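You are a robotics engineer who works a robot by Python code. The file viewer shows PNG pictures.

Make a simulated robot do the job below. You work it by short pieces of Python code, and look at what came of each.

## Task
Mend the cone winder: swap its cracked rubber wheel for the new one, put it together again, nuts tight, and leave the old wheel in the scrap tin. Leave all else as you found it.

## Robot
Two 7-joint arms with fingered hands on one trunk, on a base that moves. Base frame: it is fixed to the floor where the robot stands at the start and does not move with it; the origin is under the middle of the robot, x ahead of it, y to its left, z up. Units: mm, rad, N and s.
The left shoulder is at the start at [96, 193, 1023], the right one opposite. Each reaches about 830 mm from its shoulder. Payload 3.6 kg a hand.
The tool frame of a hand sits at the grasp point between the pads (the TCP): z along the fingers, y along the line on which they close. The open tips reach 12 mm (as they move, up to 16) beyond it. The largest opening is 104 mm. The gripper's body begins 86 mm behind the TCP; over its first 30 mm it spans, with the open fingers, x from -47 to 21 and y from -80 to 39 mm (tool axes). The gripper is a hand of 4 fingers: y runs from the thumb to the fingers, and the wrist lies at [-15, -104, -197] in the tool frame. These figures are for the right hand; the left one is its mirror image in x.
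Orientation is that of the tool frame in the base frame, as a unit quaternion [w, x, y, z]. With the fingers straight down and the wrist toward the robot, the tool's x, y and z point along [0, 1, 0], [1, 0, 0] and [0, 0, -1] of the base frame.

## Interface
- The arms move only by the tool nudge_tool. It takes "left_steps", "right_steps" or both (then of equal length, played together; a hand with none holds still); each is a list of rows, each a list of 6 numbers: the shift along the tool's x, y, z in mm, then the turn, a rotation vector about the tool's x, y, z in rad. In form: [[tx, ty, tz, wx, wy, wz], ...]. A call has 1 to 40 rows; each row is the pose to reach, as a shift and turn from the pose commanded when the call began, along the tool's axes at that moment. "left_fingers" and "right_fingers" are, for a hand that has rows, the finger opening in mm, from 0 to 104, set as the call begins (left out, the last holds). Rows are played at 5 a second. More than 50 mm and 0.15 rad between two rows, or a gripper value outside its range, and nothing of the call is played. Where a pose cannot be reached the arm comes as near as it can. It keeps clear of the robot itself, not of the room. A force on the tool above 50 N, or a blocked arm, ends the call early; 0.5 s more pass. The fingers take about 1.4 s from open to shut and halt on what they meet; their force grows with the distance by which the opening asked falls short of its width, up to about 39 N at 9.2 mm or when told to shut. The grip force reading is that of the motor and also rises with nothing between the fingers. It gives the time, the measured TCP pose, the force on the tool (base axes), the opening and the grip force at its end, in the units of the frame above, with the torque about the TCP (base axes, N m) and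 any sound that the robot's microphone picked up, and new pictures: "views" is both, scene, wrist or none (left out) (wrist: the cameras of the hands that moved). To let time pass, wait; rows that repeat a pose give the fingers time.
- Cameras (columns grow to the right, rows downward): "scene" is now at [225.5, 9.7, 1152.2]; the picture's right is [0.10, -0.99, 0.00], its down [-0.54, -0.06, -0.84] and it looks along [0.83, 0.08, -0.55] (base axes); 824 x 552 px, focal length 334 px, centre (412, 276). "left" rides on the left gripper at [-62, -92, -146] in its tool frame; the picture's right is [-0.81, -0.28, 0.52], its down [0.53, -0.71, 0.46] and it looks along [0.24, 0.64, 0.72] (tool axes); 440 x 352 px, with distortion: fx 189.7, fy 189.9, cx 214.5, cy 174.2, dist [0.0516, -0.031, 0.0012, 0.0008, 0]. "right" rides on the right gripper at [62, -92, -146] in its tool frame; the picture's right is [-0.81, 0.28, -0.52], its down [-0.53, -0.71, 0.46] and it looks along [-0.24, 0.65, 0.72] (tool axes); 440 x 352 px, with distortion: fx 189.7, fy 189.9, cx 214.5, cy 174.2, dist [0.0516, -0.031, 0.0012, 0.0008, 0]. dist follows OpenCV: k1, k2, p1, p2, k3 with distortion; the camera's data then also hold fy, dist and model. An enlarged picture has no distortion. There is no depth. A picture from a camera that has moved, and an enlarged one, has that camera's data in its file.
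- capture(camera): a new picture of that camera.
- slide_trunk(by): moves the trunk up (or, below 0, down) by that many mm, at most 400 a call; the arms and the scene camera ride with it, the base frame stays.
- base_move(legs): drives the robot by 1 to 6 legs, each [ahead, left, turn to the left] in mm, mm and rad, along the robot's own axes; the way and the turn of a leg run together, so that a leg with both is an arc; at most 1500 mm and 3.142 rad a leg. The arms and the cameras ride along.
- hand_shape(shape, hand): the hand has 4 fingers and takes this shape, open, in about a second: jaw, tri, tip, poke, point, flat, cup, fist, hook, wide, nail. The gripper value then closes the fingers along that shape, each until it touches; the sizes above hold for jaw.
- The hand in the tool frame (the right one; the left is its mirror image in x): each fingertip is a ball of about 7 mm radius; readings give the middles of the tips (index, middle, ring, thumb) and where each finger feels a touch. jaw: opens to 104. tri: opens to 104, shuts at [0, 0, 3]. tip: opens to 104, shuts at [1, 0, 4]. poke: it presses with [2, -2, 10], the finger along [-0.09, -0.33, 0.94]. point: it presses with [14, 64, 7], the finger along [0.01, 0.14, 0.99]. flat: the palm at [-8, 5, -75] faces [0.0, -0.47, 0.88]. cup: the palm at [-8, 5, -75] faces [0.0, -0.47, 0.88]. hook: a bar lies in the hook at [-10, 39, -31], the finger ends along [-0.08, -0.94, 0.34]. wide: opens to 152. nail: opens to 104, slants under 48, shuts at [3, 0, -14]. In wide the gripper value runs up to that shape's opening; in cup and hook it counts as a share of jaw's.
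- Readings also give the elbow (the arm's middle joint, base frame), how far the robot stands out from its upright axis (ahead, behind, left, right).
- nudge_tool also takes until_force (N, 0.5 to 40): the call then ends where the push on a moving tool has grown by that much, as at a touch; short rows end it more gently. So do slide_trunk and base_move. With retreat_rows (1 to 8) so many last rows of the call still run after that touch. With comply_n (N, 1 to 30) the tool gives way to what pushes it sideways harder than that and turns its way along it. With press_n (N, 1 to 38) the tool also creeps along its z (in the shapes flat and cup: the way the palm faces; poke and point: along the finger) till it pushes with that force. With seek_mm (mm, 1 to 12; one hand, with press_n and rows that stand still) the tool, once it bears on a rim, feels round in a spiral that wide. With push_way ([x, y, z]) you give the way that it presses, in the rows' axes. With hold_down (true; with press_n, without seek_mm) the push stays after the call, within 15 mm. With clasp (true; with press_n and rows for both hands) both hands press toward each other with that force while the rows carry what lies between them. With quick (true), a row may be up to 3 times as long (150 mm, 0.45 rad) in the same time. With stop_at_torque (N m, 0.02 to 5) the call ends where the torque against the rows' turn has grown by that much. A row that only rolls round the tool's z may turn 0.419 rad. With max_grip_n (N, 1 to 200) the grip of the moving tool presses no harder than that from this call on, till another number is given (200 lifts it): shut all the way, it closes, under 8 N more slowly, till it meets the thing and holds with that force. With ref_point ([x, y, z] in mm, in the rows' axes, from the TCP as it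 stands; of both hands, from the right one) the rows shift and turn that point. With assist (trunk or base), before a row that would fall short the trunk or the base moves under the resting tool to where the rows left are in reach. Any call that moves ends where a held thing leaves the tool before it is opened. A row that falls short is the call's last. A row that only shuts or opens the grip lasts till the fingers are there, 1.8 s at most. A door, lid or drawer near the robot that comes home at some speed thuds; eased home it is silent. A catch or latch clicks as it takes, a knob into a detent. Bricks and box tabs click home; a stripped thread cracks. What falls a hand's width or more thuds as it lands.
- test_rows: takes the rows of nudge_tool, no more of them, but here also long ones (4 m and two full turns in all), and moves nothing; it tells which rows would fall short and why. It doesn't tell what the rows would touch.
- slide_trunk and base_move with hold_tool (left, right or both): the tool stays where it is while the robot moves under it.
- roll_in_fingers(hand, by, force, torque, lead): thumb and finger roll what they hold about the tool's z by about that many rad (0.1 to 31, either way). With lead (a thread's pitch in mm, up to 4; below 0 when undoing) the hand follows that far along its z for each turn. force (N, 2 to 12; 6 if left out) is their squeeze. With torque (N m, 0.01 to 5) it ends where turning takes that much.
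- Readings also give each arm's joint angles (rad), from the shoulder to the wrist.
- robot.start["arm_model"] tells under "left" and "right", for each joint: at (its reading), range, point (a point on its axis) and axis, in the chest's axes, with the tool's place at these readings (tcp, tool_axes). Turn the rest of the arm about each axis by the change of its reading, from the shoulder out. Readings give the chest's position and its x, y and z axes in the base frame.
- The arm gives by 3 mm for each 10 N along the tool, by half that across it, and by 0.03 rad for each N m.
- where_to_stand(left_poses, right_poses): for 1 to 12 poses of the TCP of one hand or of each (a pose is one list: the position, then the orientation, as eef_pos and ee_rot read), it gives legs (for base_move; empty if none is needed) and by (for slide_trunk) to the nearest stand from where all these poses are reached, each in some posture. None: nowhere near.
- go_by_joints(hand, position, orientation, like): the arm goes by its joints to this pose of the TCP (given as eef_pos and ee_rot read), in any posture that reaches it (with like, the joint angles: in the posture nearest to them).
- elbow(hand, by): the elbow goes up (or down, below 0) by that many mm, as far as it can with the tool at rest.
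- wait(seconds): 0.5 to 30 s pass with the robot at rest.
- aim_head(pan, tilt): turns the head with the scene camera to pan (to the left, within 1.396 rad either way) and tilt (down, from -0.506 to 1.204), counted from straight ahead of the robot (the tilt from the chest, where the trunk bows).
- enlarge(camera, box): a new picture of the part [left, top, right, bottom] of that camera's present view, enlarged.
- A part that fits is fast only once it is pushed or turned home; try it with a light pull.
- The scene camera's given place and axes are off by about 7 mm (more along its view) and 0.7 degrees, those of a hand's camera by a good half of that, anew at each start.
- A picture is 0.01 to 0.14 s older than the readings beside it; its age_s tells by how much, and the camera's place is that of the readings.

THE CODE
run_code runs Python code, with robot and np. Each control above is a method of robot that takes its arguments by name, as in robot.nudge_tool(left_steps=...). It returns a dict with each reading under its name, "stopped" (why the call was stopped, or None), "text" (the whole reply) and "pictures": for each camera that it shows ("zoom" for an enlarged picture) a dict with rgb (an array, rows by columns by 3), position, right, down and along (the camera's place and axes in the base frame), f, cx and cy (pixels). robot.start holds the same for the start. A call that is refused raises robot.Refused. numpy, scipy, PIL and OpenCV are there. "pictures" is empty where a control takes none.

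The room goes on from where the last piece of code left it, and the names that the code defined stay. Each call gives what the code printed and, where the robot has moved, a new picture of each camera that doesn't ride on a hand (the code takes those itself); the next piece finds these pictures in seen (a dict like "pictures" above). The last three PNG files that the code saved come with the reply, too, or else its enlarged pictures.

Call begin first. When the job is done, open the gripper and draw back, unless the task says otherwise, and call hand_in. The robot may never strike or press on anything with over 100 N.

Request:
begin()

```text
The code runs in /workdir/runs/start0.
clock: 0.0
left_eef_pos: [451.2, 242.0, 1045.3]
left_ee_rot: [0.0, 0.707, 0.707, -0.001]
left_wrist_force: [0.3, 0.5, 0.6]
left_moment: [0.01, 0.02, 0.02]
left_width: 103.3
left_gripper_force: 0.1
left_shape: jaw
left_fingertips: [[-5.5, 57.8, 2.8], [10.9, 59.9, 4.1], [28.1, 59.0, -0.6], [0.5, -59.1, 1.6]]
left_joint angles: [2.164, 1.025, -0.639, 2.149, 1.438, -2.011, 0.932]
left_elbow: [272.9, 448.9, 1036.7]
right_eef_pos: [476.8, -234.1, 1040.2]
right_ee_rot: [0.0, 0.707, 0.707, 0.0]
right_wrist_force: [0.3, -0.7, 1.1]
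right_moment: [-0.01, -0.02, 0.01]
right_width: 103.7
right_gripper_force: 0.0
right_shape: jaw
right_fingertips: [[6.2, 58.9, 3.2], [-11.1, 59.3, 3.7], [-28.8, 59.0, 0.0], [0.6, -58.9, 2.2]]
right_joint angles: [2.14, 0.951, -0.653, 2.08, -1.796, 2.009, -2.25]
right_elbow: [293.1, -434.0, 1030.1]
trunk travel left (down, up): [-250.0, 286.0]
robot x, y, heading: [2.2, 0.2, 0.002]
stands out: [553.0, 292.0, 528.0, 514.0]
chest position: [79.9, 0.3, 1034.3]
chest axes: [[0.8012, 0.0, -0.5984], [0.0, 1.0, 0.0], [0.5984, 0.0, 0.8012]]
head pan, tilt: [0.101, 0.578]
at 0 s; pictures: scene
```

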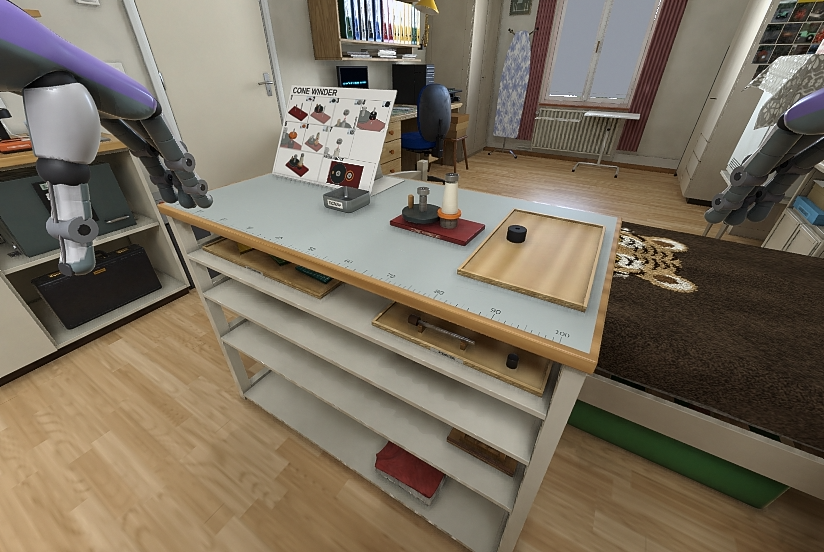

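```python
from PIL import Image
def save(p,name):
    Image.fromarray(p['rgb']).save(name)
r=robot.enlarge(camera='scene',box=[265,75,405,200]); save(r['pictures']['zoom'],'a.png')
r=robot.enlarge(camera='scene',box=[375,160,545,260]); save(r['pictures']['zoom'],'b.png')
r=robot.enlarge(camera='scene',box=[360,290,560,410]); save(r['pictures']['zoom'],'c.png')
print(r['text'])
print({k:v for k,v in r['pictures']['zoom'].items() if k!='rgb'})
print(robot.start.keys())
print(robot.start['arm_model'])
```

```text
4.12 times; it has an f, cx and cy of its own
{'position': array([ 225.5,    9.7, 1152.2]), 'right': array([ 0.1014, -0.9948,  0.    ]), 'down': array([-0.5435, -0.0554, -0.8376]), 'along': array([ 0.8332,  0.0849, -0.5464]), 'f': 1375.7, 'cx': 214.2, 'cy': -28.9, 'age_s': 0.021}
dict_keys(['stopped', 'text', 'clock', 'left_eef_pos', 'left_ee_rot', 'left_wrist_force', 'left_moment', 'left_width', 'left_gripper_force', 'left_shape', 'left_fingertips', 'left_joint angles', 'left_elbow', 'right_eef_pos', 'right_ee_rot', 'right_wrist_force', 'right_moment', 'right_width', 'right_gripper_force', 'right_shape', 'right_fingertips', 'right_joint angles', 'right_elbow', 'trunk travel left (down, up)', 'robot x, y, heading', 'stands out', 'chest position', 'chest axes', 'head pan, tilt', 'pictures', 'arm_model'])
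{'left': {'at': [2.16403, 1.02398, -0.63949, 2.14902, 1.43833, -2.0101, 0.93235], 'range': [[-1.15192, 2.96706], [-0.40143, 2.56563], [-2.56563, 2.56563], [0.03491, 2.51327], [-2.86234, 2.86234], [-2.00713, 2.00713], [-3.00197, 3.00197]], 'point': [[20.0, 124.6, 0.0], [20.0, 192.6, 0.0], [60.4, 272.6, 27.2], [153.8, 450.1, 118.4], [140.2, 399.0, 199.3], [89.8, 256.6, 324.1], [142.6, 256.6, 308.7]], 'axis': [[0.0, -1.0, 0.0], [-0.559, 0.0, 0.8292], [-0.4312, -0.8541, -0.2907], [0.9019, -0.4173, -0.1118], [0.2573, 0.7268, -0.6369], [-0.2247, -0.596, -0.7709], [-0.96, 0.0, 0.2799]], 'slides': [False, False, False, False, False, False, False], 'tcp': [291.5, 241.6, 228.5], 'tool_axes': [[0.0, 1.0, -0.0001], [0.8013, 0.0001, 0.5983], [0.5983, -0.0001, -0.8013]]}, 'right': {'at': [2.13995, 0.95068, -0.65328, 2.08008, -1.79525, 2.0087, -2.24955], 'range': [[-1.15192, 2.96706], [-0.40143, 2.56563], [-2.56563, 2.56563], [0.03491, 2.51327], [-2.86234, 2.86234], [-2.00713, 2.00713], [-3.00197, 3.00197]], 'point': [[20.0, -124.6, 0.0], [20.0, -192.6, 0.0], [65.8, -268.8, 29.3], [172.4, -436.2, 125.0], [161.8, -386.9, 207.5], [113.1, -248.8, 337.5], [165.9, -248.8, 322.2]], 'axis': [[0.0, -1.0, 0.0], [0.539, 0.0, -0.8423], [0.4895, -0.8138, 0.3132], [-0.8719, -0.4615, 0.1637], [-0.2486, 0.7051, 0.6641], [-0.2173, 0.6275, -0.7477], [0.9603, 0.0001, -0.279]], 'slides': [False, False, False, False, False, False, False], 'tcp': [314.9, -233.8, 242.1], 'tool_axes': [[-0.0002, 1.0, -0.0003], [0.8008, 0.0003, 0.599], [0.599, -0.0002, -0.8008]]}}
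at 0 s; pictures: a.png, b.png, c.png
```

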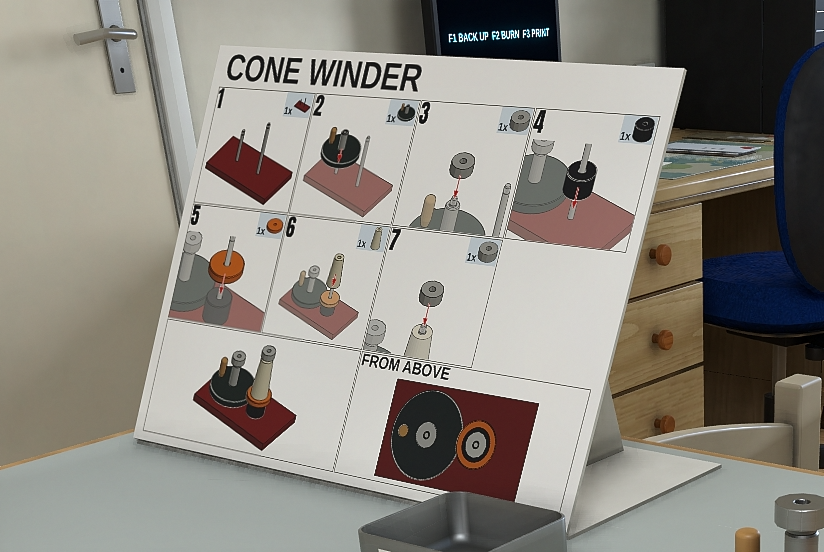

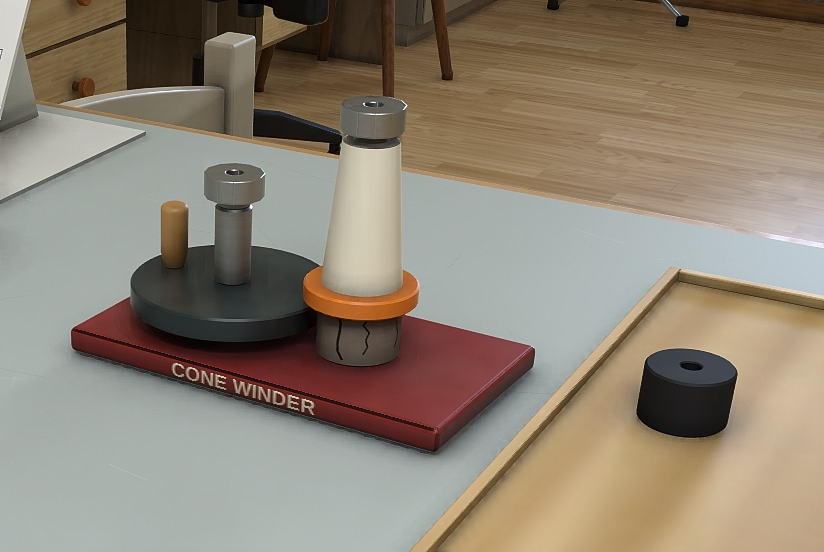

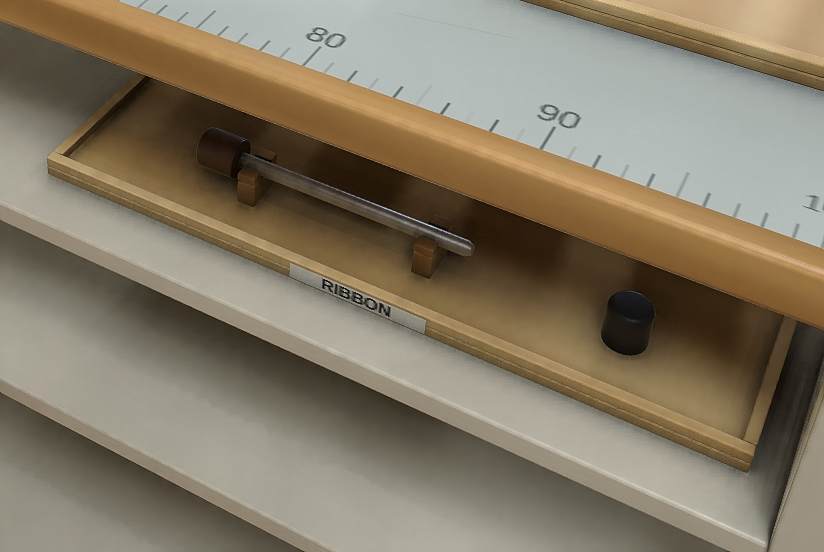

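```python
r=robot.enlarge(camera='scene',box=[285,90,400,145]); save(r['pictures']['zoom'],'a.png')
r=robot.enlarge(camera='scene',box=[272,115,385,195]); save(r['pictures']['zoom'],'b.png')
r=robot.enlarge(camera='scene',box=[190,170,390,304]); save(r['pictures']['zoom'],'c.png')
```

```text
at 0 s; pictures: a.png, b.png, c.png
```

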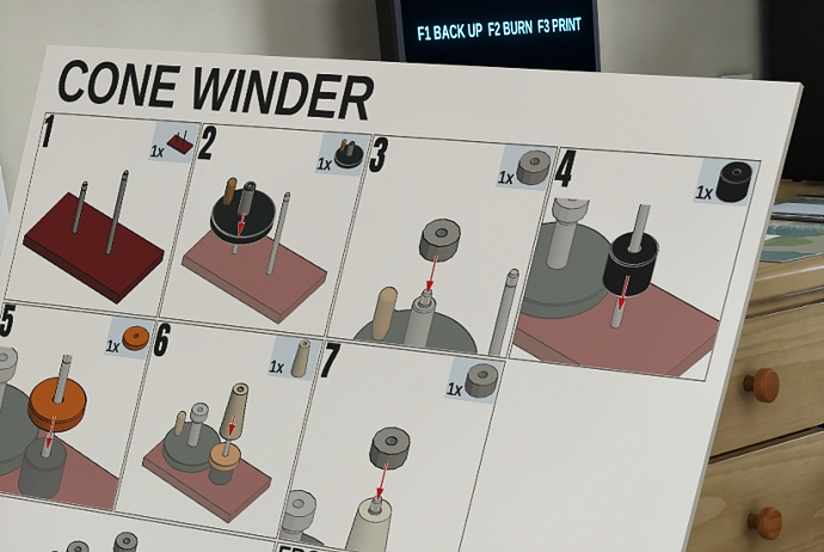

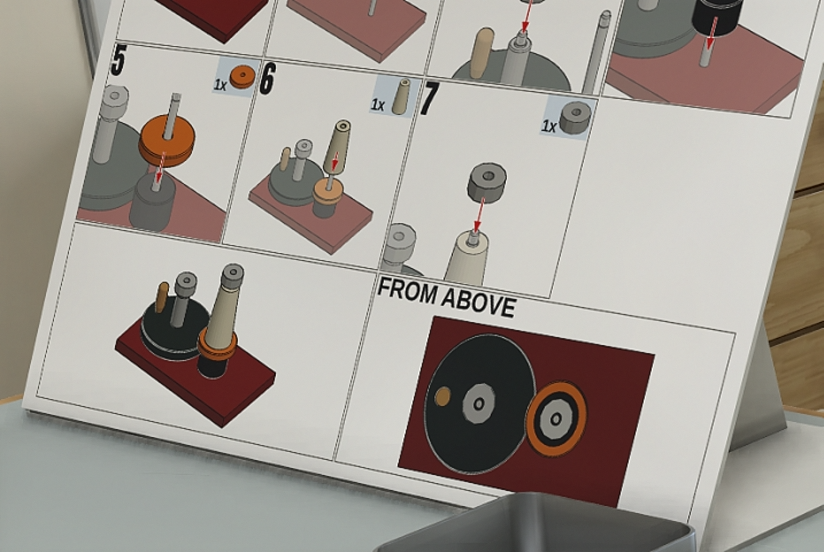

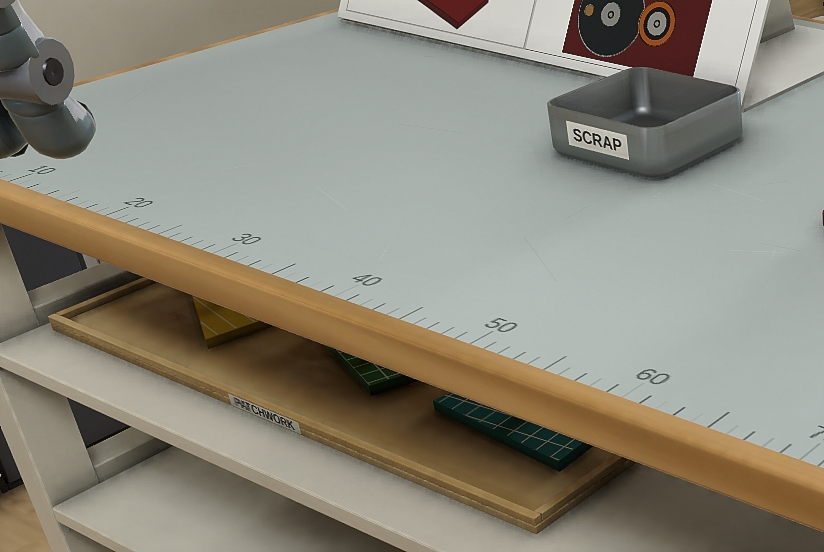

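```python
import cv2
from scipy.spatial.transform import Rotation as R
np.set_printoptions(precision=2,suppress=True)
def ray(p,u,v):
    if 'dist' in p and p['dist'] is not None:
        K=np.array([[p['f'],0,p['cx']],[0,p.get('fy',p['f']),p['cy']],[0,0,1.]])
        x,y=cv2.undistortPoints(np.array([[[u,v]]],float),K,np.array(p['dist'],float))[0,0]
    else:
        x=(u-p['cx'])/p['f']; y=(v-p['cy'])/p.get('fy',p['f'])
    d=np.array(p['along'])+x*np.array(p['right'])+y*np.array(p['down'])
    return np.array(p['position'],float), d/np.linalg.norm(d)
def onz(p,u,v,z):
    o,d=ray(p,u,v); return o+d*(z-o[2])/d[2]
def proj(p,X):
    X=np.atleast_2d(X)-np.array(p['position'])
    c=np.stack([X@p['right'],X@p['down'],X@p['along']],1)
    if 'dist' in p and p['dist'] is not None:
        K=np.array([[p['f'],0,p['cx']],[0,p.get('fy',p['f']),p['cy']],[0,0,1.]])
        return cv2.projectPoints(c,np.zeros(3),np.zeros(3),K,np.array(p['dist'],float))[0][:,0]
    return np.stack([p['cx']+p['f']*c[:,0]/c[:,2],p['cy']+p.get('fy',p['f'])*c[:,1]/c[:,2]],1)
def tri(rays):
    A=np.zeros((3,3));b=np.zeros(3)
    for o,d in rays:
        M=np.eye(3)-np.outer(d,d);A+=M;b+=M@o
    X=np.linalg.solve(A,b)
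    return X,[np.linalg.norm(np.cross(X-o,d)) for o,d in rays]
def zoom(cam,box,name=None):
    p=robot.enlarge(camera=cam,box=[int(b) for b in box])['pictures']['zoom']
    if name: save(p,name)
    return p
z1=zoom('scene',[360,290,560,410]); z2=zoom('scene',[190,170,390,304]); z3=zoom('scene',[375,160,545,260])
for z in (750,800,850):
    P=[onz(z2,135,210,z),onz(z2,240,246,z),onz(z2,362,288,z),onz(z2,497,334,z),onz(z2,648,386,z),onz(z1,320,47,z),onz(z1,555,128,z)]
    print(z,np.array(P),np.linalg.norm(np.diff(P,axis=0),axis=1))
```

```text
750 [[1077.77  657.65  750.  ]
 [1028.28  552.3   750.  ]
 [ 976.54  442.51  750.  ]
 [ 926.22  334.76  750.  ]
 [ 875.84  227.96  750.  ]
 [ 775.93   13.32  750.  ]
 [ 724.44  -95.47  750.  ]] [116.39 121.37 118.92 118.09 236.75 120.36]
800 [[971.82 577.1  800.  ]
 [928.48 484.84 800.  ]
 [883.17 388.71 800.  ]
 [839.11 294.35 800.  ]
 [794.99 200.82 800.  ]
 [707.5   12.87 800.  ]
 [662.41 -82.4  800.  ]] [101.92 106.28 104.14 103.41 207.32 105.4 ]
850 [[865.87 496.55 850.  ]
 [828.69 417.39 850.  ]
 [789.8  334.9  850.  ]
 [752.   253.94 850.  ]
 [714.14 173.69 850.  ]
 [639.07  12.42 850.  ]
 [600.39 -69.32 850.  ]] [ 87.45  91.19  89.35  88.73 177.89  90.44]
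at 0 s; pictures: 008_zoom.png, 009_zoom.png, 010_zoom.png
```

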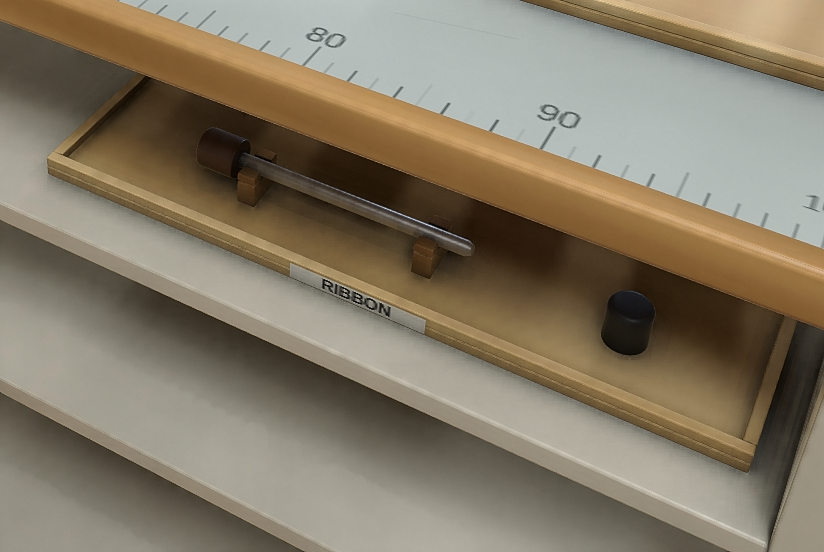

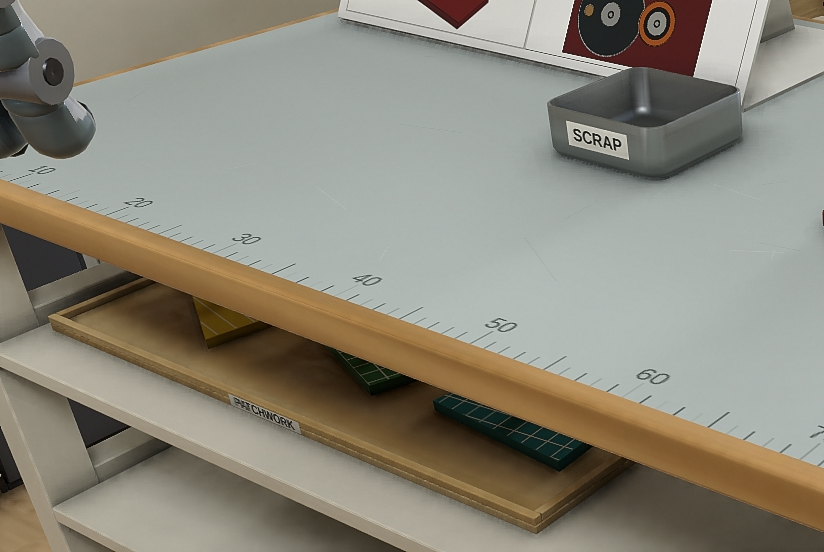

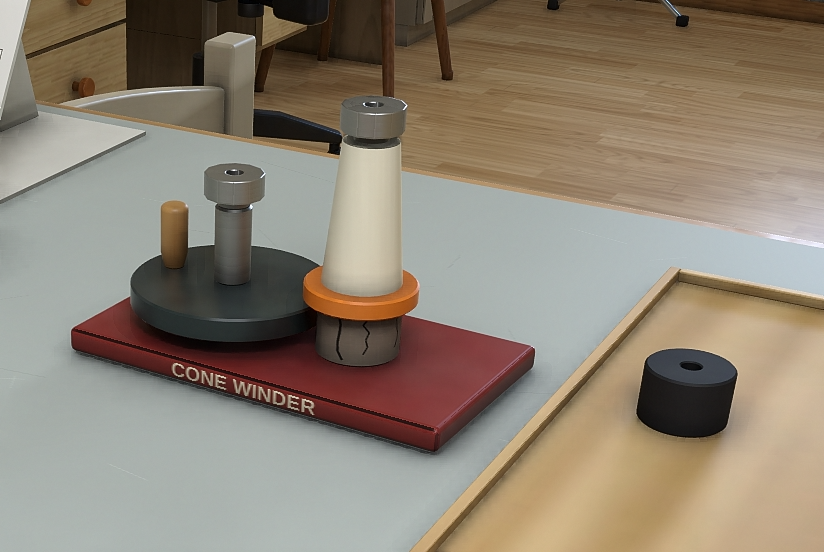

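```python
ZT=814
s=robot.start['pictures']['scene']
print('table corners',onz(s,160,205,ZT),onz(s,597,362,ZT),onz(s,620,218,ZT))
print('base corners bottom',onz(z3,72,349,ZT),onz(z3,436,451,ZT),onz(z3,534,366,ZT))
print('base corners top',onz(z3,72,328,ZT+12),onz(z3,436,430,ZT+12),onz(z3,534,347,ZT+12))
print('new wheel',onz(z3,683,412,ZT+4),onz(z3,690,366,ZT+30))
print('old wheel bottom',onz(z3,358,345,ZT+12))
print('tray',onz(s,458,272,ZT),onz(s,585,314,ZT),onz(s,606,228,ZT),onz(s,515,212,ZT))
print('tin',onz(z2,553,152,ZT),onz(z2,662,180,ZT),onz(z2,741,140,ZT))
c=onz(z3,358,345,ZT+12)
for zz in range(810,980,10): print(zz,proj(z3,[c[0],c[1],zz]))
```

```text
table corners [1026.47  787.92  814.  ] [ 558.05 -203.54  814.  ] [1061.31 -433.34  814.  ]
base corners bottom [960.18 138.4  814.  ] [869.7  -39.03 814.  ] [963.44 -89.4  814.  ]
base corners top [958.64 137.71 826.  ] [866.5 -37.9 826. ] [959.   -87.63 826.  ]
new wheel [ 911.72 -152.06  818.  ] [ 905.03 -149.75  844.  ]
old wheel bottom [952.72  -3.1  826.  ]
tray [763.78 -22.76 814.  ] [ 659.7  -220.52  814.  ] [ 995.79 -375.45  814.  ] [1074.52 -175.55  814.  ]
tin [1058.72  334.17  814.  ] [1019.67  250.66  814.  ] [1092.56  215.36  814.  ]
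810 [[356.06 375.33]]
820 [[357.29 356.56]]
830 [[358.53 337.53]]
840 [[359.8  318.22]]
850 [[361.08 298.65]]
860 [[362.38 278.79]]
870 [[363.7  258.64]]
880 [[365.03 238.21]]
890 [[366.39 217.48]]
900 [[367.77 196.44]]
910 [[369.16 175.09]]
920 [[370.58 153.42]]
930 [[372.02 131.42]]
940 [[373.48 109.09]]
950 [[374.96  86.42]]
960 [[376.47  63.4 ]]
970 [[378.    40.02]]
at 0 s; pictures: none, as the robot has not moved
```

```python
r=robot.slide_trunk(by=150); print(r['text'])
r=robot.aim_head(pan=0,tilt=1.2); print(r['text'])
print({k:v for k,v in r['pictures']['scene'].items() if k!='rgb'})
```

```text
clock: 2.4
left_eef_pos: [450.2, 241.1, 1193.1]
left_ee_rot: [0.0, 0.707, 0.707, -0.001]
left_wrist_force: [0.4, -0.2, -0.9]
left_moment: [0.01, 0.05, -0.02]
left_width: 103.3
left_gripper_force: 0.1
left_shape: jaw
left_fingertips: [[-5.5, 57.8, 2.8], [10.9, 59.9, 4.1], [28.1, 59.0, -0.6], [0.5, -59.1, 1.6]]
left_joint angles: [2.039, 0.967, -0.668, 2.051, 1.374, -2.009, 0.869]
left_elbow: [263.6, 438.9, 1182.9]
right_eef_pos: [477.5, -233.7, 1188.8]
right_ee_rot: [0.0, 0.707, 0.707, -0.001]
right_wrist_force: [0.9, 0.2, 0.5]
right_moment: [0.01, -0.02, 0.02]
right_width: 103.7
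right_gripper_force: 0.1
right_shape: jaw
right_fingertips: [[6.2, 58.9, 3.2], [-11.1, 59.3, 3.7], [-28.8, 59.0, 0.0], [0.6, -58.9, 2.2]]
right_joint angles: [2.08, 0.937, -0.77, 1.976, -1.813, 1.946, -2.299]
right_elbow: [270.4, -434.0, 1186.5]
trunk travel left (down, up): [-400.0, 136.0]
robot x, y, heading: [2.2, 0.2, 0.002]
stands out: [554.0, 260.0, 518.0, 510.0]
chest position: [54.7, 0.2, 1174.1]
chest axes: [[0.8788, 0.0, -0.4772], [0.0, 1.0, 0.0], [0.4772, 0.0, 0.8788]]
head pan, tilt: [0.101, 0.578]
clock: 3.8
left_eef_pos: [451.2, 241.7, 1193.3]
left_ee_rot: [0.0, 0.707, 0.707, -0.001]
left_wrist_force: [0.6, 0.2, -0.2]
left_moment: [0.04, 0.05, -0.01]
left_width: 103.3
left_gripper_force: 0.0
left_shape: jaw
left_fingertips: [[-5.5, 57.8, 2.8], [10.9, 59.9, 4.1], [28.1, 59.0, -0.6], [0.5, -59.1, 1.6]]
left_joint angles: [2.04, 0.967, -0.668, 2.051, 1.374, -2.011, 0.871]
left_elbow: [263.6, 438.9, 1182.9]
right_eef_pos: [478.6, -233.8, 1191.3]
right_ee_rot: [0.0, 0.707, 0.707, 0.0]
right_wrist_force: [-0.5, 0.5, -0.8]
right_moment: [0.0, 0.01, 0.02]
right_width: 103.7
right_gripper_force: 0.1
right_shape: jaw
right_fingertips: [[6.2, 58.9, 3.2], [-11.1, 59.3, 3.7], [-28.8, 59.0, 0.0], [0.6, -58.9, 2.2]]
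right_joint angles: [2.08, 0.937, -0.768, 1.976, -1.813, 1.946, -2.299]
right_elbow: [270.4, -434.0, 1186.5]
trunk travel left (down, up): [-400.0, 136.0]
robot x, y, heading: [2.2, 0.2, 0.002]
stands out: [553.0, 260.0, 518.0, 510.0]
chest position: [54.4, 0.2, 1174.1]
chest axes: [[0.8789, 0.0, -0.4769], [0.0, 1.0, 0.0], [0.4769, 0.0, 0.8789]]
head pan, tilt: [0.0, 1.199]
{'position': array([ 155. ,    0.1, 1248. ]), 'right': array([ 0., -1.,  0.]), 'down': array([-0.93, -0.  , -0.36]), 'along': array([ 0.36,  0.  , -0.93]), 'f': 333.9, 'cx': 412.0, 'cy': 276.0, 'age_s': 0.033}
at 4 s; pictures: scene
```

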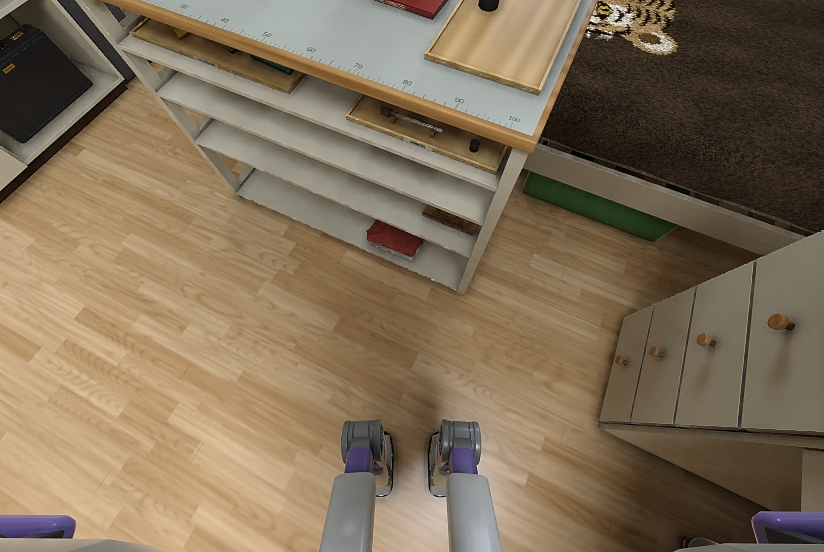

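```python
r=robot.base_move(legs=[[200,300,0],[215,10,-0.44]]); print(r['text'])
r=robot.aim_head(pan=0,tilt=0.75); print({k:v for k,v in r['pictures']['scene'].items() if k!='rgb'})
```

```text
clock: 8.7
left_eef_pos: [911.7, 296.4, 1192.3]
left_ee_rot: [0.0, 0.841, 0.541, 0.0]
left_wrist_force: [0.3, 0.8, -0.7]
left_moment: [0.0, -0.01, 0.01]
left_width: 103.3
left_gripper_force: 0.0
left_shape: jaw
left_fingertips: [[-5.5, 57.8, 2.8], [10.9, 59.9, 4.1], [28.1, 59.0, -0.6], [0.5, -59.1, 1.6]]
left_joint angles: [2.04, 0.967, -0.668, 2.051, 1.374, -2.011, 0.869]
left_elbow: [826.4, 553.8, 1181.9]
right_eef_pos: [740.2, -146.1, 1190.5]
right_ee_rot: [0.0, 0.841, 0.541, -0.001]
right_wrist_force: [0.4, 0.2, 0.6]
right_moment: [0.03, -0.06, 0.01]
right_width: 103.7
right_gripper_force: 0.1
right_shape: jaw
right_fingertips: [[6.2, 58.9, 3.2], [-11.1, 59.3, 3.7], [-28.8, 59.0, 0.0], [0.6, -58.9, 2.2]]
right_joint angles: [2.082, 0.937, -0.768, 1.976, -1.813, 1.946, -2.299]
right_elbow: [474.2, -243.0, 1187.6]
trunk travel left (down, up): [-397.0, 139.0]
robot x, y, heading: [403.8, 263.4, -0.427]
stands out: [554.0, 260.0, 517.0, 510.0]
chest position: [451.3, 242.4, 1172.7]
chest axes: [[0.7995, -0.3648, -0.4772], [0.4152, 0.9097, 0.0], [0.4341, -0.1982, 0.8788]]
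head pan, tilt: [0.0, 1.199]
{'position': array([ 571.3,  187.4, 1281.8]), 'right': array([-0.41, -0.91,  0.  ]), 'down': array([-0.62,  0.28, -0.73]), 'along': array([ 0.67, -0.3 , -0.68]), 'f': 333.9, 'cx': 412.0, 'cy': 276.0, 'age_s': 0.025}
at 10 s; pictures: scene
```

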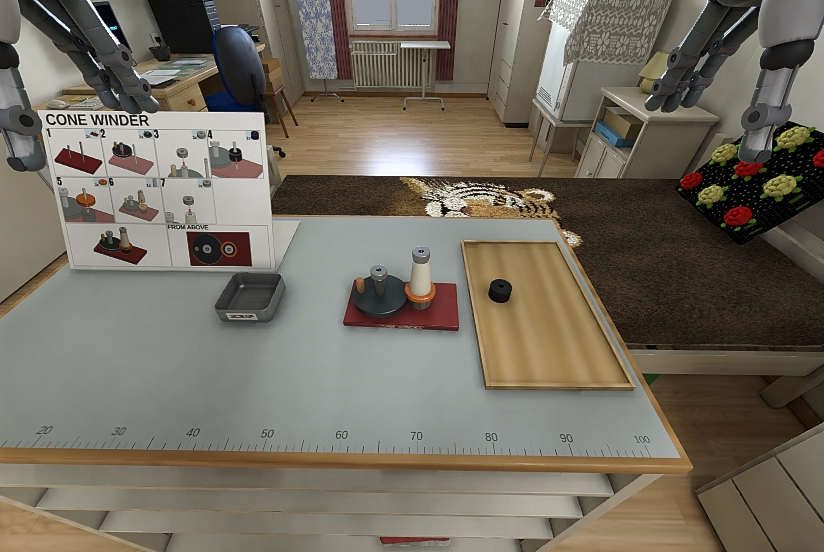

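```python
s2=seen['scene']
z4=zoom('scene',[335,230,475,340],'a.png')
z5=zoom('scene',[430,240,570,334],'b.png')
z6=zoom('scene',[40,108,285,275],'c.png')
print(z4['rgb'].shape, {k:v for k,v in z4.items() if k!='rgb'})
```

```text
(552, 824, 3) {'position': array([ 571.3,  187.4, 1281.8]), 'right': array([-0.41, -0.91,  0.  ]), 'down': array([-0.62,  0.28, -0.73]), 'along': array([ 0.67, -0.3 , -0.68]), 'f': 1675.7, 'cx': 447.1, 'cy': 230.8, 'age_s': 0.025}
at 10 s; pictures: a.png, b.png, c.png
```

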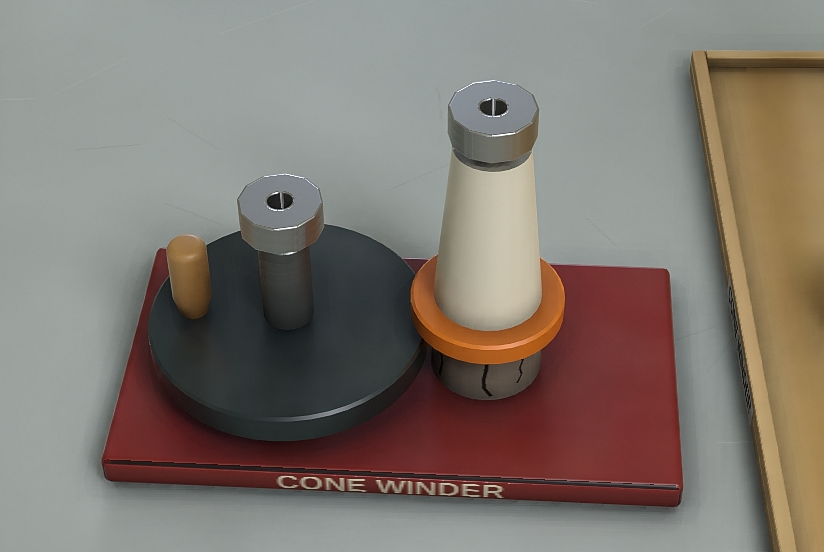

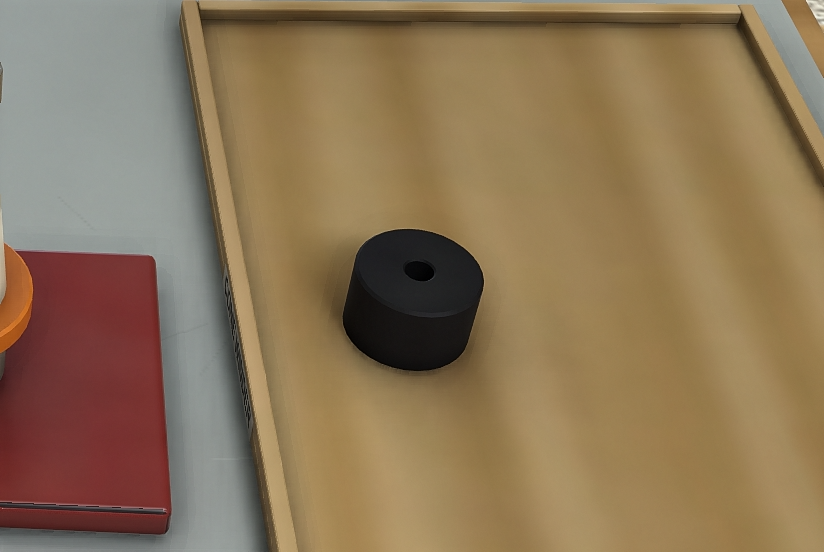

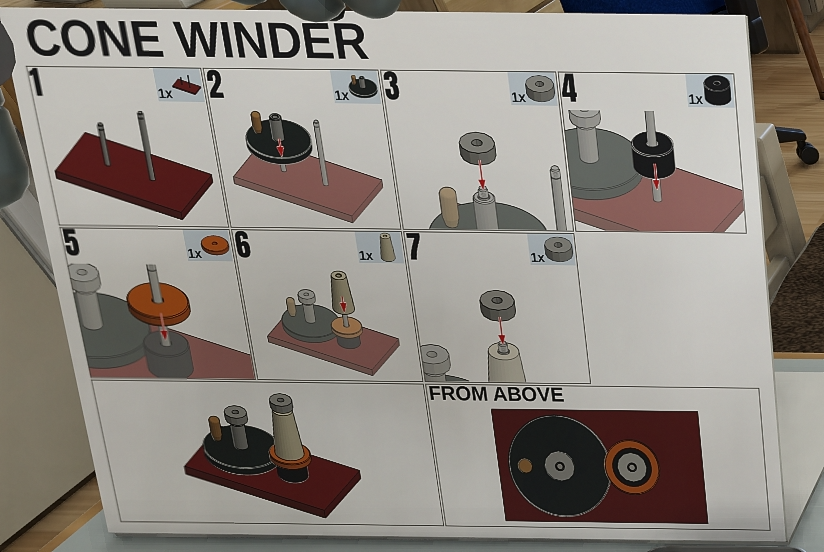

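```python
np.set_printoptions(precision=3,suppress=True)
print('nut top',tri([ray(z3,373,103),ray(z4,493,106)]))
print('nut2 top',tri([ray(z3,234,172),ray(z4,280,200)]))
print('new wheel top',tri([ray(z3,691,366),ray(z5,419,271)]))
print('base FR top',tri([ray(z3,436,430),ray(z4,682,488)]))
print('base FL top',tri([ray(z3,72,329),ray(z4,103,461)]))
print('base BR top',tri([ray(z3,534,347),ray(z4,669,268)]))
for z in (800,810,820):
    P=[onz(s2,u,v,z) for u,v in [(43,436),(117,438),(191,440),(266,442),(341,443),(417,445),(492,447),(568,448)]]
    print(z,np.linalg.norm(np.diff(P,axis=0),axis=1))
```

```text
nut top (array([950.929,  -2.315, 942.805]), [np.float64(0.5058704915659141), np.float64(0.5058704915658424)])
nut2 top (array([985.008,  61.332, 898.072]), [np.float64(0.7032611385069174), np.float64(0.7032611385068878)])
new wheel top (array([ 907.07 , -149.971,  842.396]), [np.float64(0.9727934951900646), np.float64(0.9727934951899595)])
base FR top (array([867.199, -37.076, 824.941]), [np.float64(1.0902249991740218), np.float64(1.0902249991739268)])
base FL top (array([963.762, 140.102, 822.408]), [np.float64(1.5736038897246505), np.float64(1.5736038897246996)])
base BR top (array([964.544, -87.98 , 823.189]), [np.float64(0.5068238147649586), np.float64(0.506823814764882)])
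800 [105.244 104.358 104.862 103.757 104.708 102.473 103.401]
810 [103.06  102.192 102.686 101.603 102.535 100.346 101.255]
820 [100.876 100.026 100.509  99.45  100.361  98.219  99.109]
at 10 s; pictures: none, as the robot has not moved
```

```python
last={}
def upd(r):
    global last
    last=r; return r
def q2R(q): return R.from_quat([q[1],q[2],q[3],q[0]]).as_matrix()
def R2q(M):
    q=R.from_matrix(M).as_quat(); return [float(q[3]),float(q[0]),float(q[1]),float(q[2])]
def pose(h,r=None):
    r=r or last
    return np.array(r[h+'_eef_pos'],float),q2R(r[h+'_ee_rot'])
def Rd(hd,tilt=0,pitch=0):
    M=np.array([[-np.sin(hd),np.cos(hd),0],[np.cos(hd),np.sin(hd),0],[0,0,-1.]]).T
    return M@R.from_rotvec([0,tilt,0]).as_matrix()@R.from_rotvec([pitch,0,0]).as_matrix()
def rows_to(h,way,step=30,astep=0.12,start=None):
    p0,R0=start or pose(h); rows=[]; pa,Ra=p0,R0
    for p,M in way:
        p=np.array(p,float); M=Ra if M is None else M
        w=R.from_matrix(Ra.T@M).as_rotvec()
        n=max(1,int(np.ceil(np.linalg.norm(p-pa)/step)),int(np.ceil(np.linalg.norm(w)/astep)))
        for i in range(1,n+1):
            pi=pa+(p-pa)*i/n; Mi=Ra@R.from_rotvec(w*i/n).as_matrix()
            rows.append([float(x) for x in list(R0.T@(pi-p0))+list(R.from_matrix(R0.T@Mi).as_rotvec())])
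        pa,Ra=p,M
    return rows
def brief(h,r=None):
    r=r or last
    print(h,'pos',r[h+'_eef_pos'],'F',r[h+'_wrist_force'],'M',r[h+'_moment'],'w',r[h+'_width'],'g',r[h+'_gripper_force'],'stopped',r['stopped'])
    keys=('clock','left_','right_','trunk travel','robot x','stands out','chest ','head pan')
    for ln in r['text'].split('\n'):
        if not ln.startswith(keys) or 'touch' in ln: print('   |',ln)
def go(h,way,step=30,astep=0.12,fingers=None,hold=0,quiet=False,**kw):
    rows=rows_to(h,way,step,astep); rows+= [rows[-1]]*hold
    a={h+'_steps':rows}
    if fingers is not None: a[h+'_fingers']=fingers
    r=upd(robot.nudge_tool(**a,**kw))
    if not quiet: brief(h)
    return r
def test(h,way):
    rows=rows_to(h,way,200,0.5)
    print(robot.test_rows(**{h+'_steps':rows})['text'])
for sh in ('tri','nail','tip'):
    upd(robot.hand_shape(shape=sh,hand='right')); print(sh,last['right_fingertips'],last['right_width'])
H=-0.495
SP=np.array([951,-2.3])
test('right',[([*SP,1050],Rd(H)),([*SP,935],Rd(H))])
test('right',[([*SP,1050],Rd(H,0.6)),([*SP,840],Rd(H,0.6))])
test('right',[([1055,275,1000],Rd(H,0.6)),([1055,275,840],Rd(H,0.6))])
test('right',[([800,-200,1000],Rd(H,0.6)),([800,-200,830],Rd(H,0.6))])
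z=zoom('scene',[620,0,824,170],'a.png')
```

```text
tri [[9.6, 58.1, 2.5], [-8.9, 59.7, 4.0], [-25.3, -7.5, -51.5], [0.6, -58.9, 2.2]] 102.1
nail [[-0.3, 57.1, 2.6], [-8.6, -3.5, -44.8], [-25.2, -6.5, -55.4], [-0.3, -60.5, 1.8]] 102.1
tip [[-0.3, 57.1, 2.6], [-8.9, -4.6, -46.8], [-25.2, -6.5, -55.4], [-0.3, -60.5, 1.8]] 102.1
every row is in reach
right fingertips at the last pose, as now bent (base frame): [[1002.0, -30.0, 932.0], [944.0, -9.0, 982.0], [933.0, -21.0, 990.0], [899.0, 26.0, 933.0]]
every row is in reach
right fingertips at the last pose, as now bent (base frame): [[1003.0, -28.0, 838.0], [932.0, -30.0, 874.0], [921.0, -45.0, 871.0], [899.0, 27.0, 838.0]]
every row is in reach
right fingertips at the last pose, as now bent (base frame): [[1107.0, 249.0, 838.0], [1036.0, 247.0, 874.0], [1025.0, 233.0, 872.0], [1003.0, 304.0, 839.0]]
every row is in reach
right fingertips at the last pose, as now bent (base frame): [[852.0, -226.0, 827.0], [781.0, -228.0, 863.0], [770.0, -242.0, 861.0], [748.0, -171.0, 828.0]]
at 13 s; pictures: scene, a.png
```

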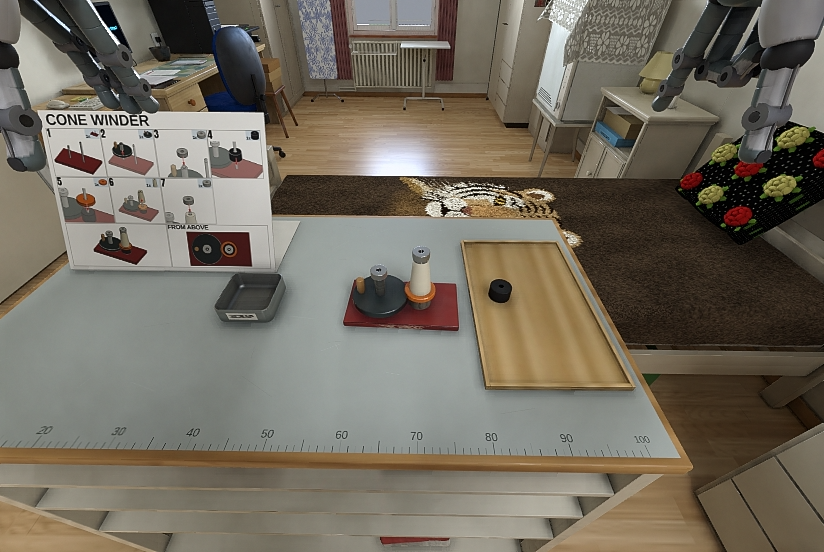

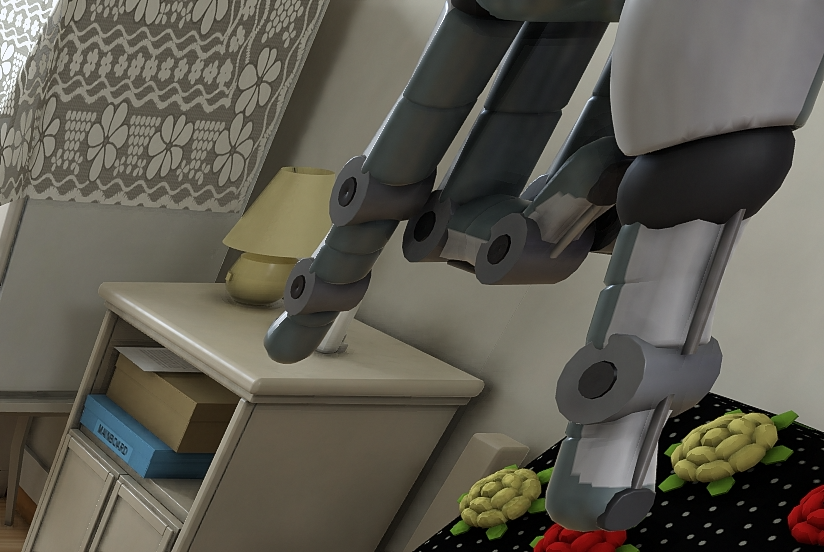

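```python
r=go('right',[([900,-40,1120],Rd(H)),([*SP,1000],Rd(H))],fingers=55,hold=1,views='both')
print(r['text'])
save(r['pictures']['right'],'a.png')
print({k:v for k,v in r['pictures']['right'].items() if k!='rgb'})
print(proj(r['pictures']['right'],[*SP,942.8]))
z7=zoom('scene',[340,150,520,330],'b.png')
```

```text
right pos [950.9, -4.0, 999.4] F [0.2, 0.9, -0.2] M [-0.01, -0.01, 0.02] w 55.0 g 0.0 stopped None
   | right joints allow a turn about the tool's z of: [1.571, -0.873]
clock: 15.6
left_eef_pos: [911.6, 296.2, 1192.7]
left_ee_rot: [0.0, 0.842, 0.54, 0.0]
left_wrist_force: [-0.3, 0.0, 1.0]
left_moment: [-0.02, 0.0, 0.02]
left_width: 103.3
left_gripper_force: 0.1
left_shape: jaw
left_fingertips: [[-5.5, 57.8, 2.8], [10.9, 59.9, 4.1], [28.1, 59.0, -0.6], [0.5, -59.1, 1.6]]
left_joint angles: [2.021, 0.972, -0.665, 2.058, 1.368, -2.004, 0.871]
left_elbow: [821.7, 558.1, 1182.8]
right_eef_pos: [950.9, -4.0, 999.4]
right_ee_rot: [0.0, 0.858, 0.513, 0.001]
right_wrist_force: [0.2, 0.9, -0.2]
right_moment: [-0.01, -0.01, 0.02]
right_width: 55.0
right_gripper_force: 0.0
right_shape: tip
right_fingertips: [[0.2, 35.5, 3.5], [-8.9, -4.6, -46.8], [-25.2, -6.5, -55.4], [0.4, -36.1, 3.6]]
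right_joint angles: [1.962, 0.361, -1.34, 1.569, -2.278, 1.536, -1.941]
right_elbow: [626.1, -143.2, 1142.4]
right joints allow a turn about the tool's z of: [1.571, -0.873]
trunk travel left (down, up): [-397.0, 139.0]
robot x, y, heading: [404.1, 263.3, -0.427]
stands out: [665.0, 260.0, 518.0, 345.0]
chest position: [450.5, 242.7, 1176.0]
chest axes: [[0.8019, -0.3662, -0.4721], [0.4154, 0.9096, 0.0001], [0.4294, -0.1962, 0.8816]]
head pan, tilt: [0.0, 0.749]
{'position': array([ 899.2,   95.1, 1146.7]), 'right': array([-0.141, -0.845,  0.516]), 'down': array([-0.88 , -0.133, -0.457]), 'along': array([ 0.455, -0.518, -0.724]), 'f': 189.7, 'cx': 214.5, 'cy': 174.2, 'fy': 189.9, 'dist': array([ 0.052, -0.031,  0.001,  0.001,  0.   ]), 'model': 'radial', 'age_s': 0.026}
[[188.455 226.333]]
at 16 s; pictures: scene, a.png, b.png
```

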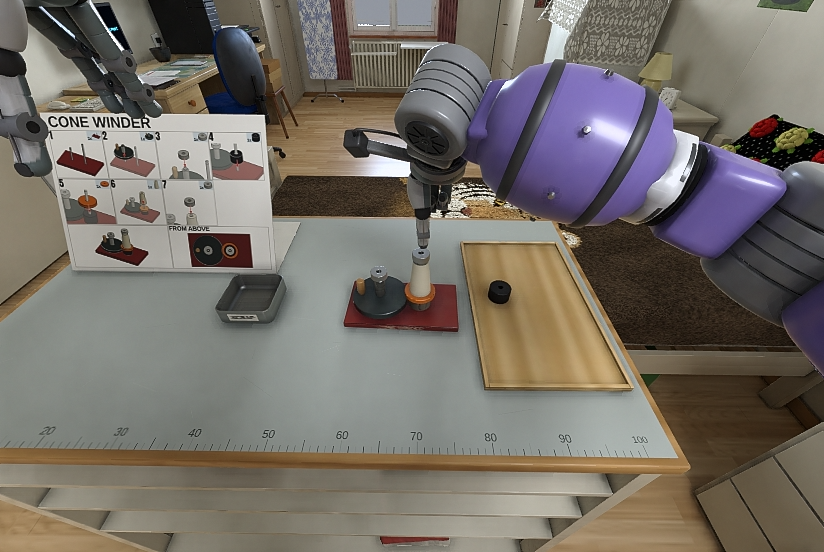

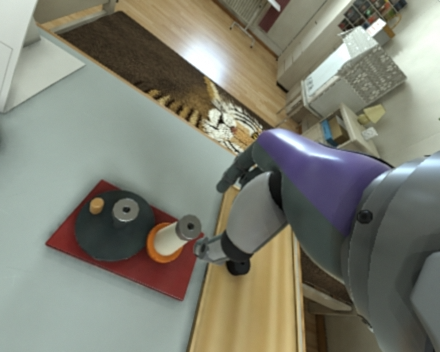

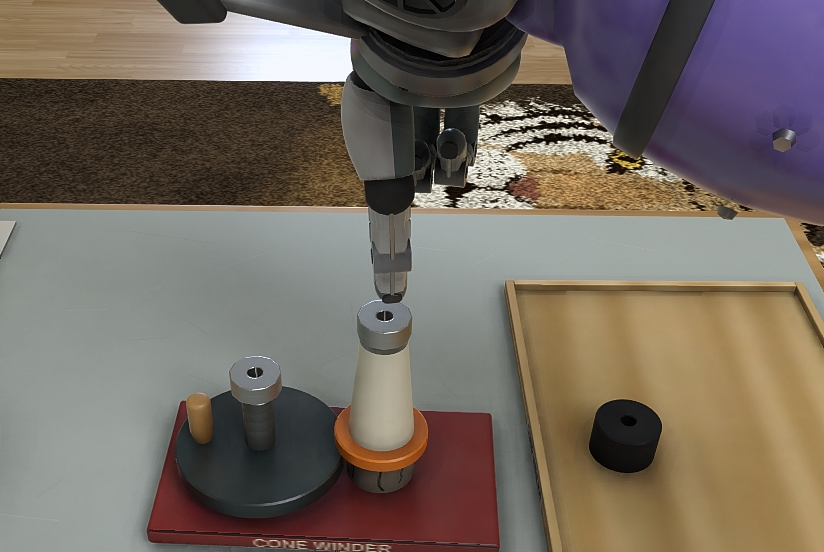

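```python
from PIL import ImageDraw
def tips(h,r=None):
    r=r or last
    p,M=pose(h,r); return p+np.array(r[h+'_fingertips'])@M.T
def circ(c,rad,n=48,M=None):
    a=np.linspace(0,2*np.pi,n+1); P=np.stack([rad*np.cos(a),rad*np.sin(a),0*a],1)
    if M is not None: P=P@M.T
    return P+np.array(c)
def overlay(p,name,pts=(),curves=(),balls=()):
    im=Image.fromarray(p['rgb']).copy(); d=ImageDraw.Draw(im)
    for X in pts:
        u,v=proj(p,X)[0]; d.line([u-5,v,u+5,v],fill='red'); d.line([u,v-5,u,v+5],fill='red')
    for C in curves:
        d.line([tuple(x) for x in proj(p,C)],fill='lime')
    for X in balls:
        u,v=proj(p,X)[0]; rr=7*p['f']/((X-p['position'])@p['along']); d.ellipse([u-rr,v-rr,u+rr,v+rr],outline='cyan')
    im.save(name)
def zoomat(cam,X,half,name=None):
    p=robot.capture(camera=cam)['pictures'][cam]
    u,v=proj(p,X)[0]; Hh,W=p['rgb'].shape[:2]; hv=half*Hh/W
    u=min(max(u,half),W-half); v=min(max(v,hv),Hh-hv)
    return zoom(cam,[round(u-half),round(v-hv),round(u+half),round(v+hv)],name)
T=tips('right')
w1=zoomat('right',[*SP,980],65); overlay(w1,'a.png',pts=[[*SP,942.8]],curves=[circ([*SP,942.8],15)],balls=[T[0],T[3]])
w2=zoomat('scene',[*SP,940],69); overlay(w2,'b.png',pts=[[*SP,942.8]],curves=[circ([*SP,942.8],15)],balls=[T[0],T[3]])
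print(w1['rgb'].shape,w1['f'])
```

```text
(351, 440, 3) 646.2
at 16 s; pictures: a.png, b.png
```

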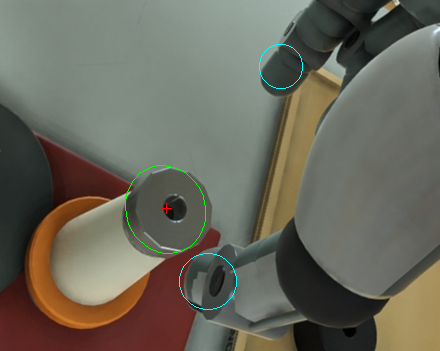

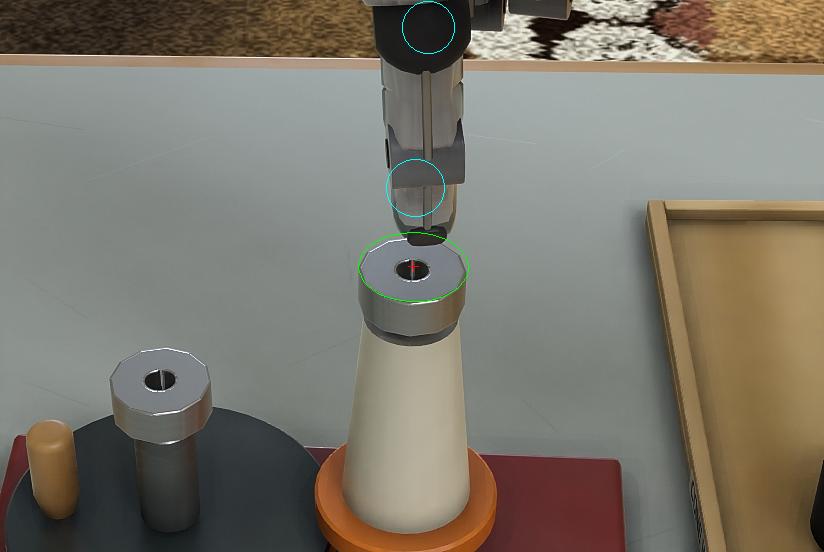

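```python
views=[]
def snap(h,X,half=65):
    z=zoomat(h,X,half); views.append((z,pose(h))); return z
NUT=np.array([*SP,942.8]); NUT2=np.array([985,61.3,898.])
ims=[]
for hd,pos in [(H,[*SP,1000]),(H+0.8,[*SP,1000]),(H-0.6,[*SP,1000]),(H,[SP[0]-40,SP[1]-40,1010])]:
    test('right',[(pos,Rd(hd))])
    go('right',[(pos,Rd(hd))],hold=2)
    z=snap('right',(NUT+NUT2)/2,75); ims.append(z['rgb'])
    print(proj(z,[NUT,NUT2]),last['right_joint angles'])
def grid(ims,name,cols=2,scale=1):
    h=max(i.shape[0] for i in ims); w=max(i.shape[1] for i in ims); n=(len(ims)+cols-1)//cols
    G=np.zeros((h*n,w*cols,3),np.uint8)
    for k,i in enumerate(ims): G[(k//cols)*h:(k//cols)*h+i.shape[0],(k%cols)*w:(k%cols)*w+i.shape[1]]=i
    im=Image.fromarray(G)
    if scale!=1: im=im.resize((int(im.width*scale),int(im.height*scale)),Image.LANCZOS)
    im.save(name)
grid(ims,'a.png'); print([i.shape for i in ims])
```

```text
every row is in reach
right fingertips at the last pose, as now bent (base frame): [[982.0, -18.0, 997.0], [944.0, -7.0, 1048.0], [933.0, -20.0, 1056.0], [921.0, 16.0, 998.0]]
right pos [950.9, -1.0, 1001.3] F [-0.3, -0.7, -0.3] M [0.0, -0.03, -0.01] w 55.0 g 0.1 stopped None
   | right joints allow a turn about the tool's z of: [1.571, -0.873]
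[[314.942 204.582]
 [126.243 152.519]] [1.962, 0.358, -1.34, 1.571, -2.278, 1.541, -1.936]
every row is in reach
right fingertips at the last pose, as now bent (base frame): [[985.0, 8.0, 995.0], [951.0, -12.0, 1046.0], [952.0, -28.0, 1054.0], [918.0, -13.0, 996.0]]
right pos [953.0, -1.8, 998.8] F [0.1, -0.8, -0.1] M [-0.01, 0.0, -0.02] w 54.8 g 0.1 stopped None
   | right joints allow a turn about the tool's z of: [2.269, 0.0]
[[268.274 243.818]
 [180.12  123.989]] [1.925, 0.473, -1.265, 1.478, -1.878, 1.173, -2.887]
every row is in reach
right fingertips at the last pose, as now bent (base frame): [[966.0, -34.0, 996.0], [940.0, -4.0, 1048.0], [924.0, -8.0, 1056.0], [933.0, 28.0, 998.0]]
right pos [948.3, -0.8, 1000.5] F [-0.2, -0.8, 0.9] M [0.02, -0.02, 0.01] w 54.8 g 0.1 stopped None
   | right joints allow a turn about the tool's z of: [0.873, -1.396]
[[326.317 151.324]
 [107.564 204.416]] [2.058, 0.169, -1.456, 1.363, -2.241, 1.833, -1.405]
every row is in reach
right fingertips at the last pose, as now bent (base frame): [[943.0, -61.0, 1006.0], [904.0, -51.0, 1057.0], [894.0, -63.0, 1065.0], [881.0, -28.0, 1007.0]]
right pos [913.9, -43.3, 1010.1] F [-0.1, 0.0, 0.5] M [0.0, 0.02, 0.01] w 54.8 g 0.0 stopped None
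   | right joints allow a turn about the tool's z of: [1.92, -0.698]
[[310.093 199.737]
 [132.823 155.091]] [2.112, 0.557, -1.499, 1.735, -2.131, 1.443, -1.881]
[(351, 440, 3), (351, 440, 3), (351, 440, 3), (351, 440, 3)]
at 23 s; pictures: scene, a.png
```

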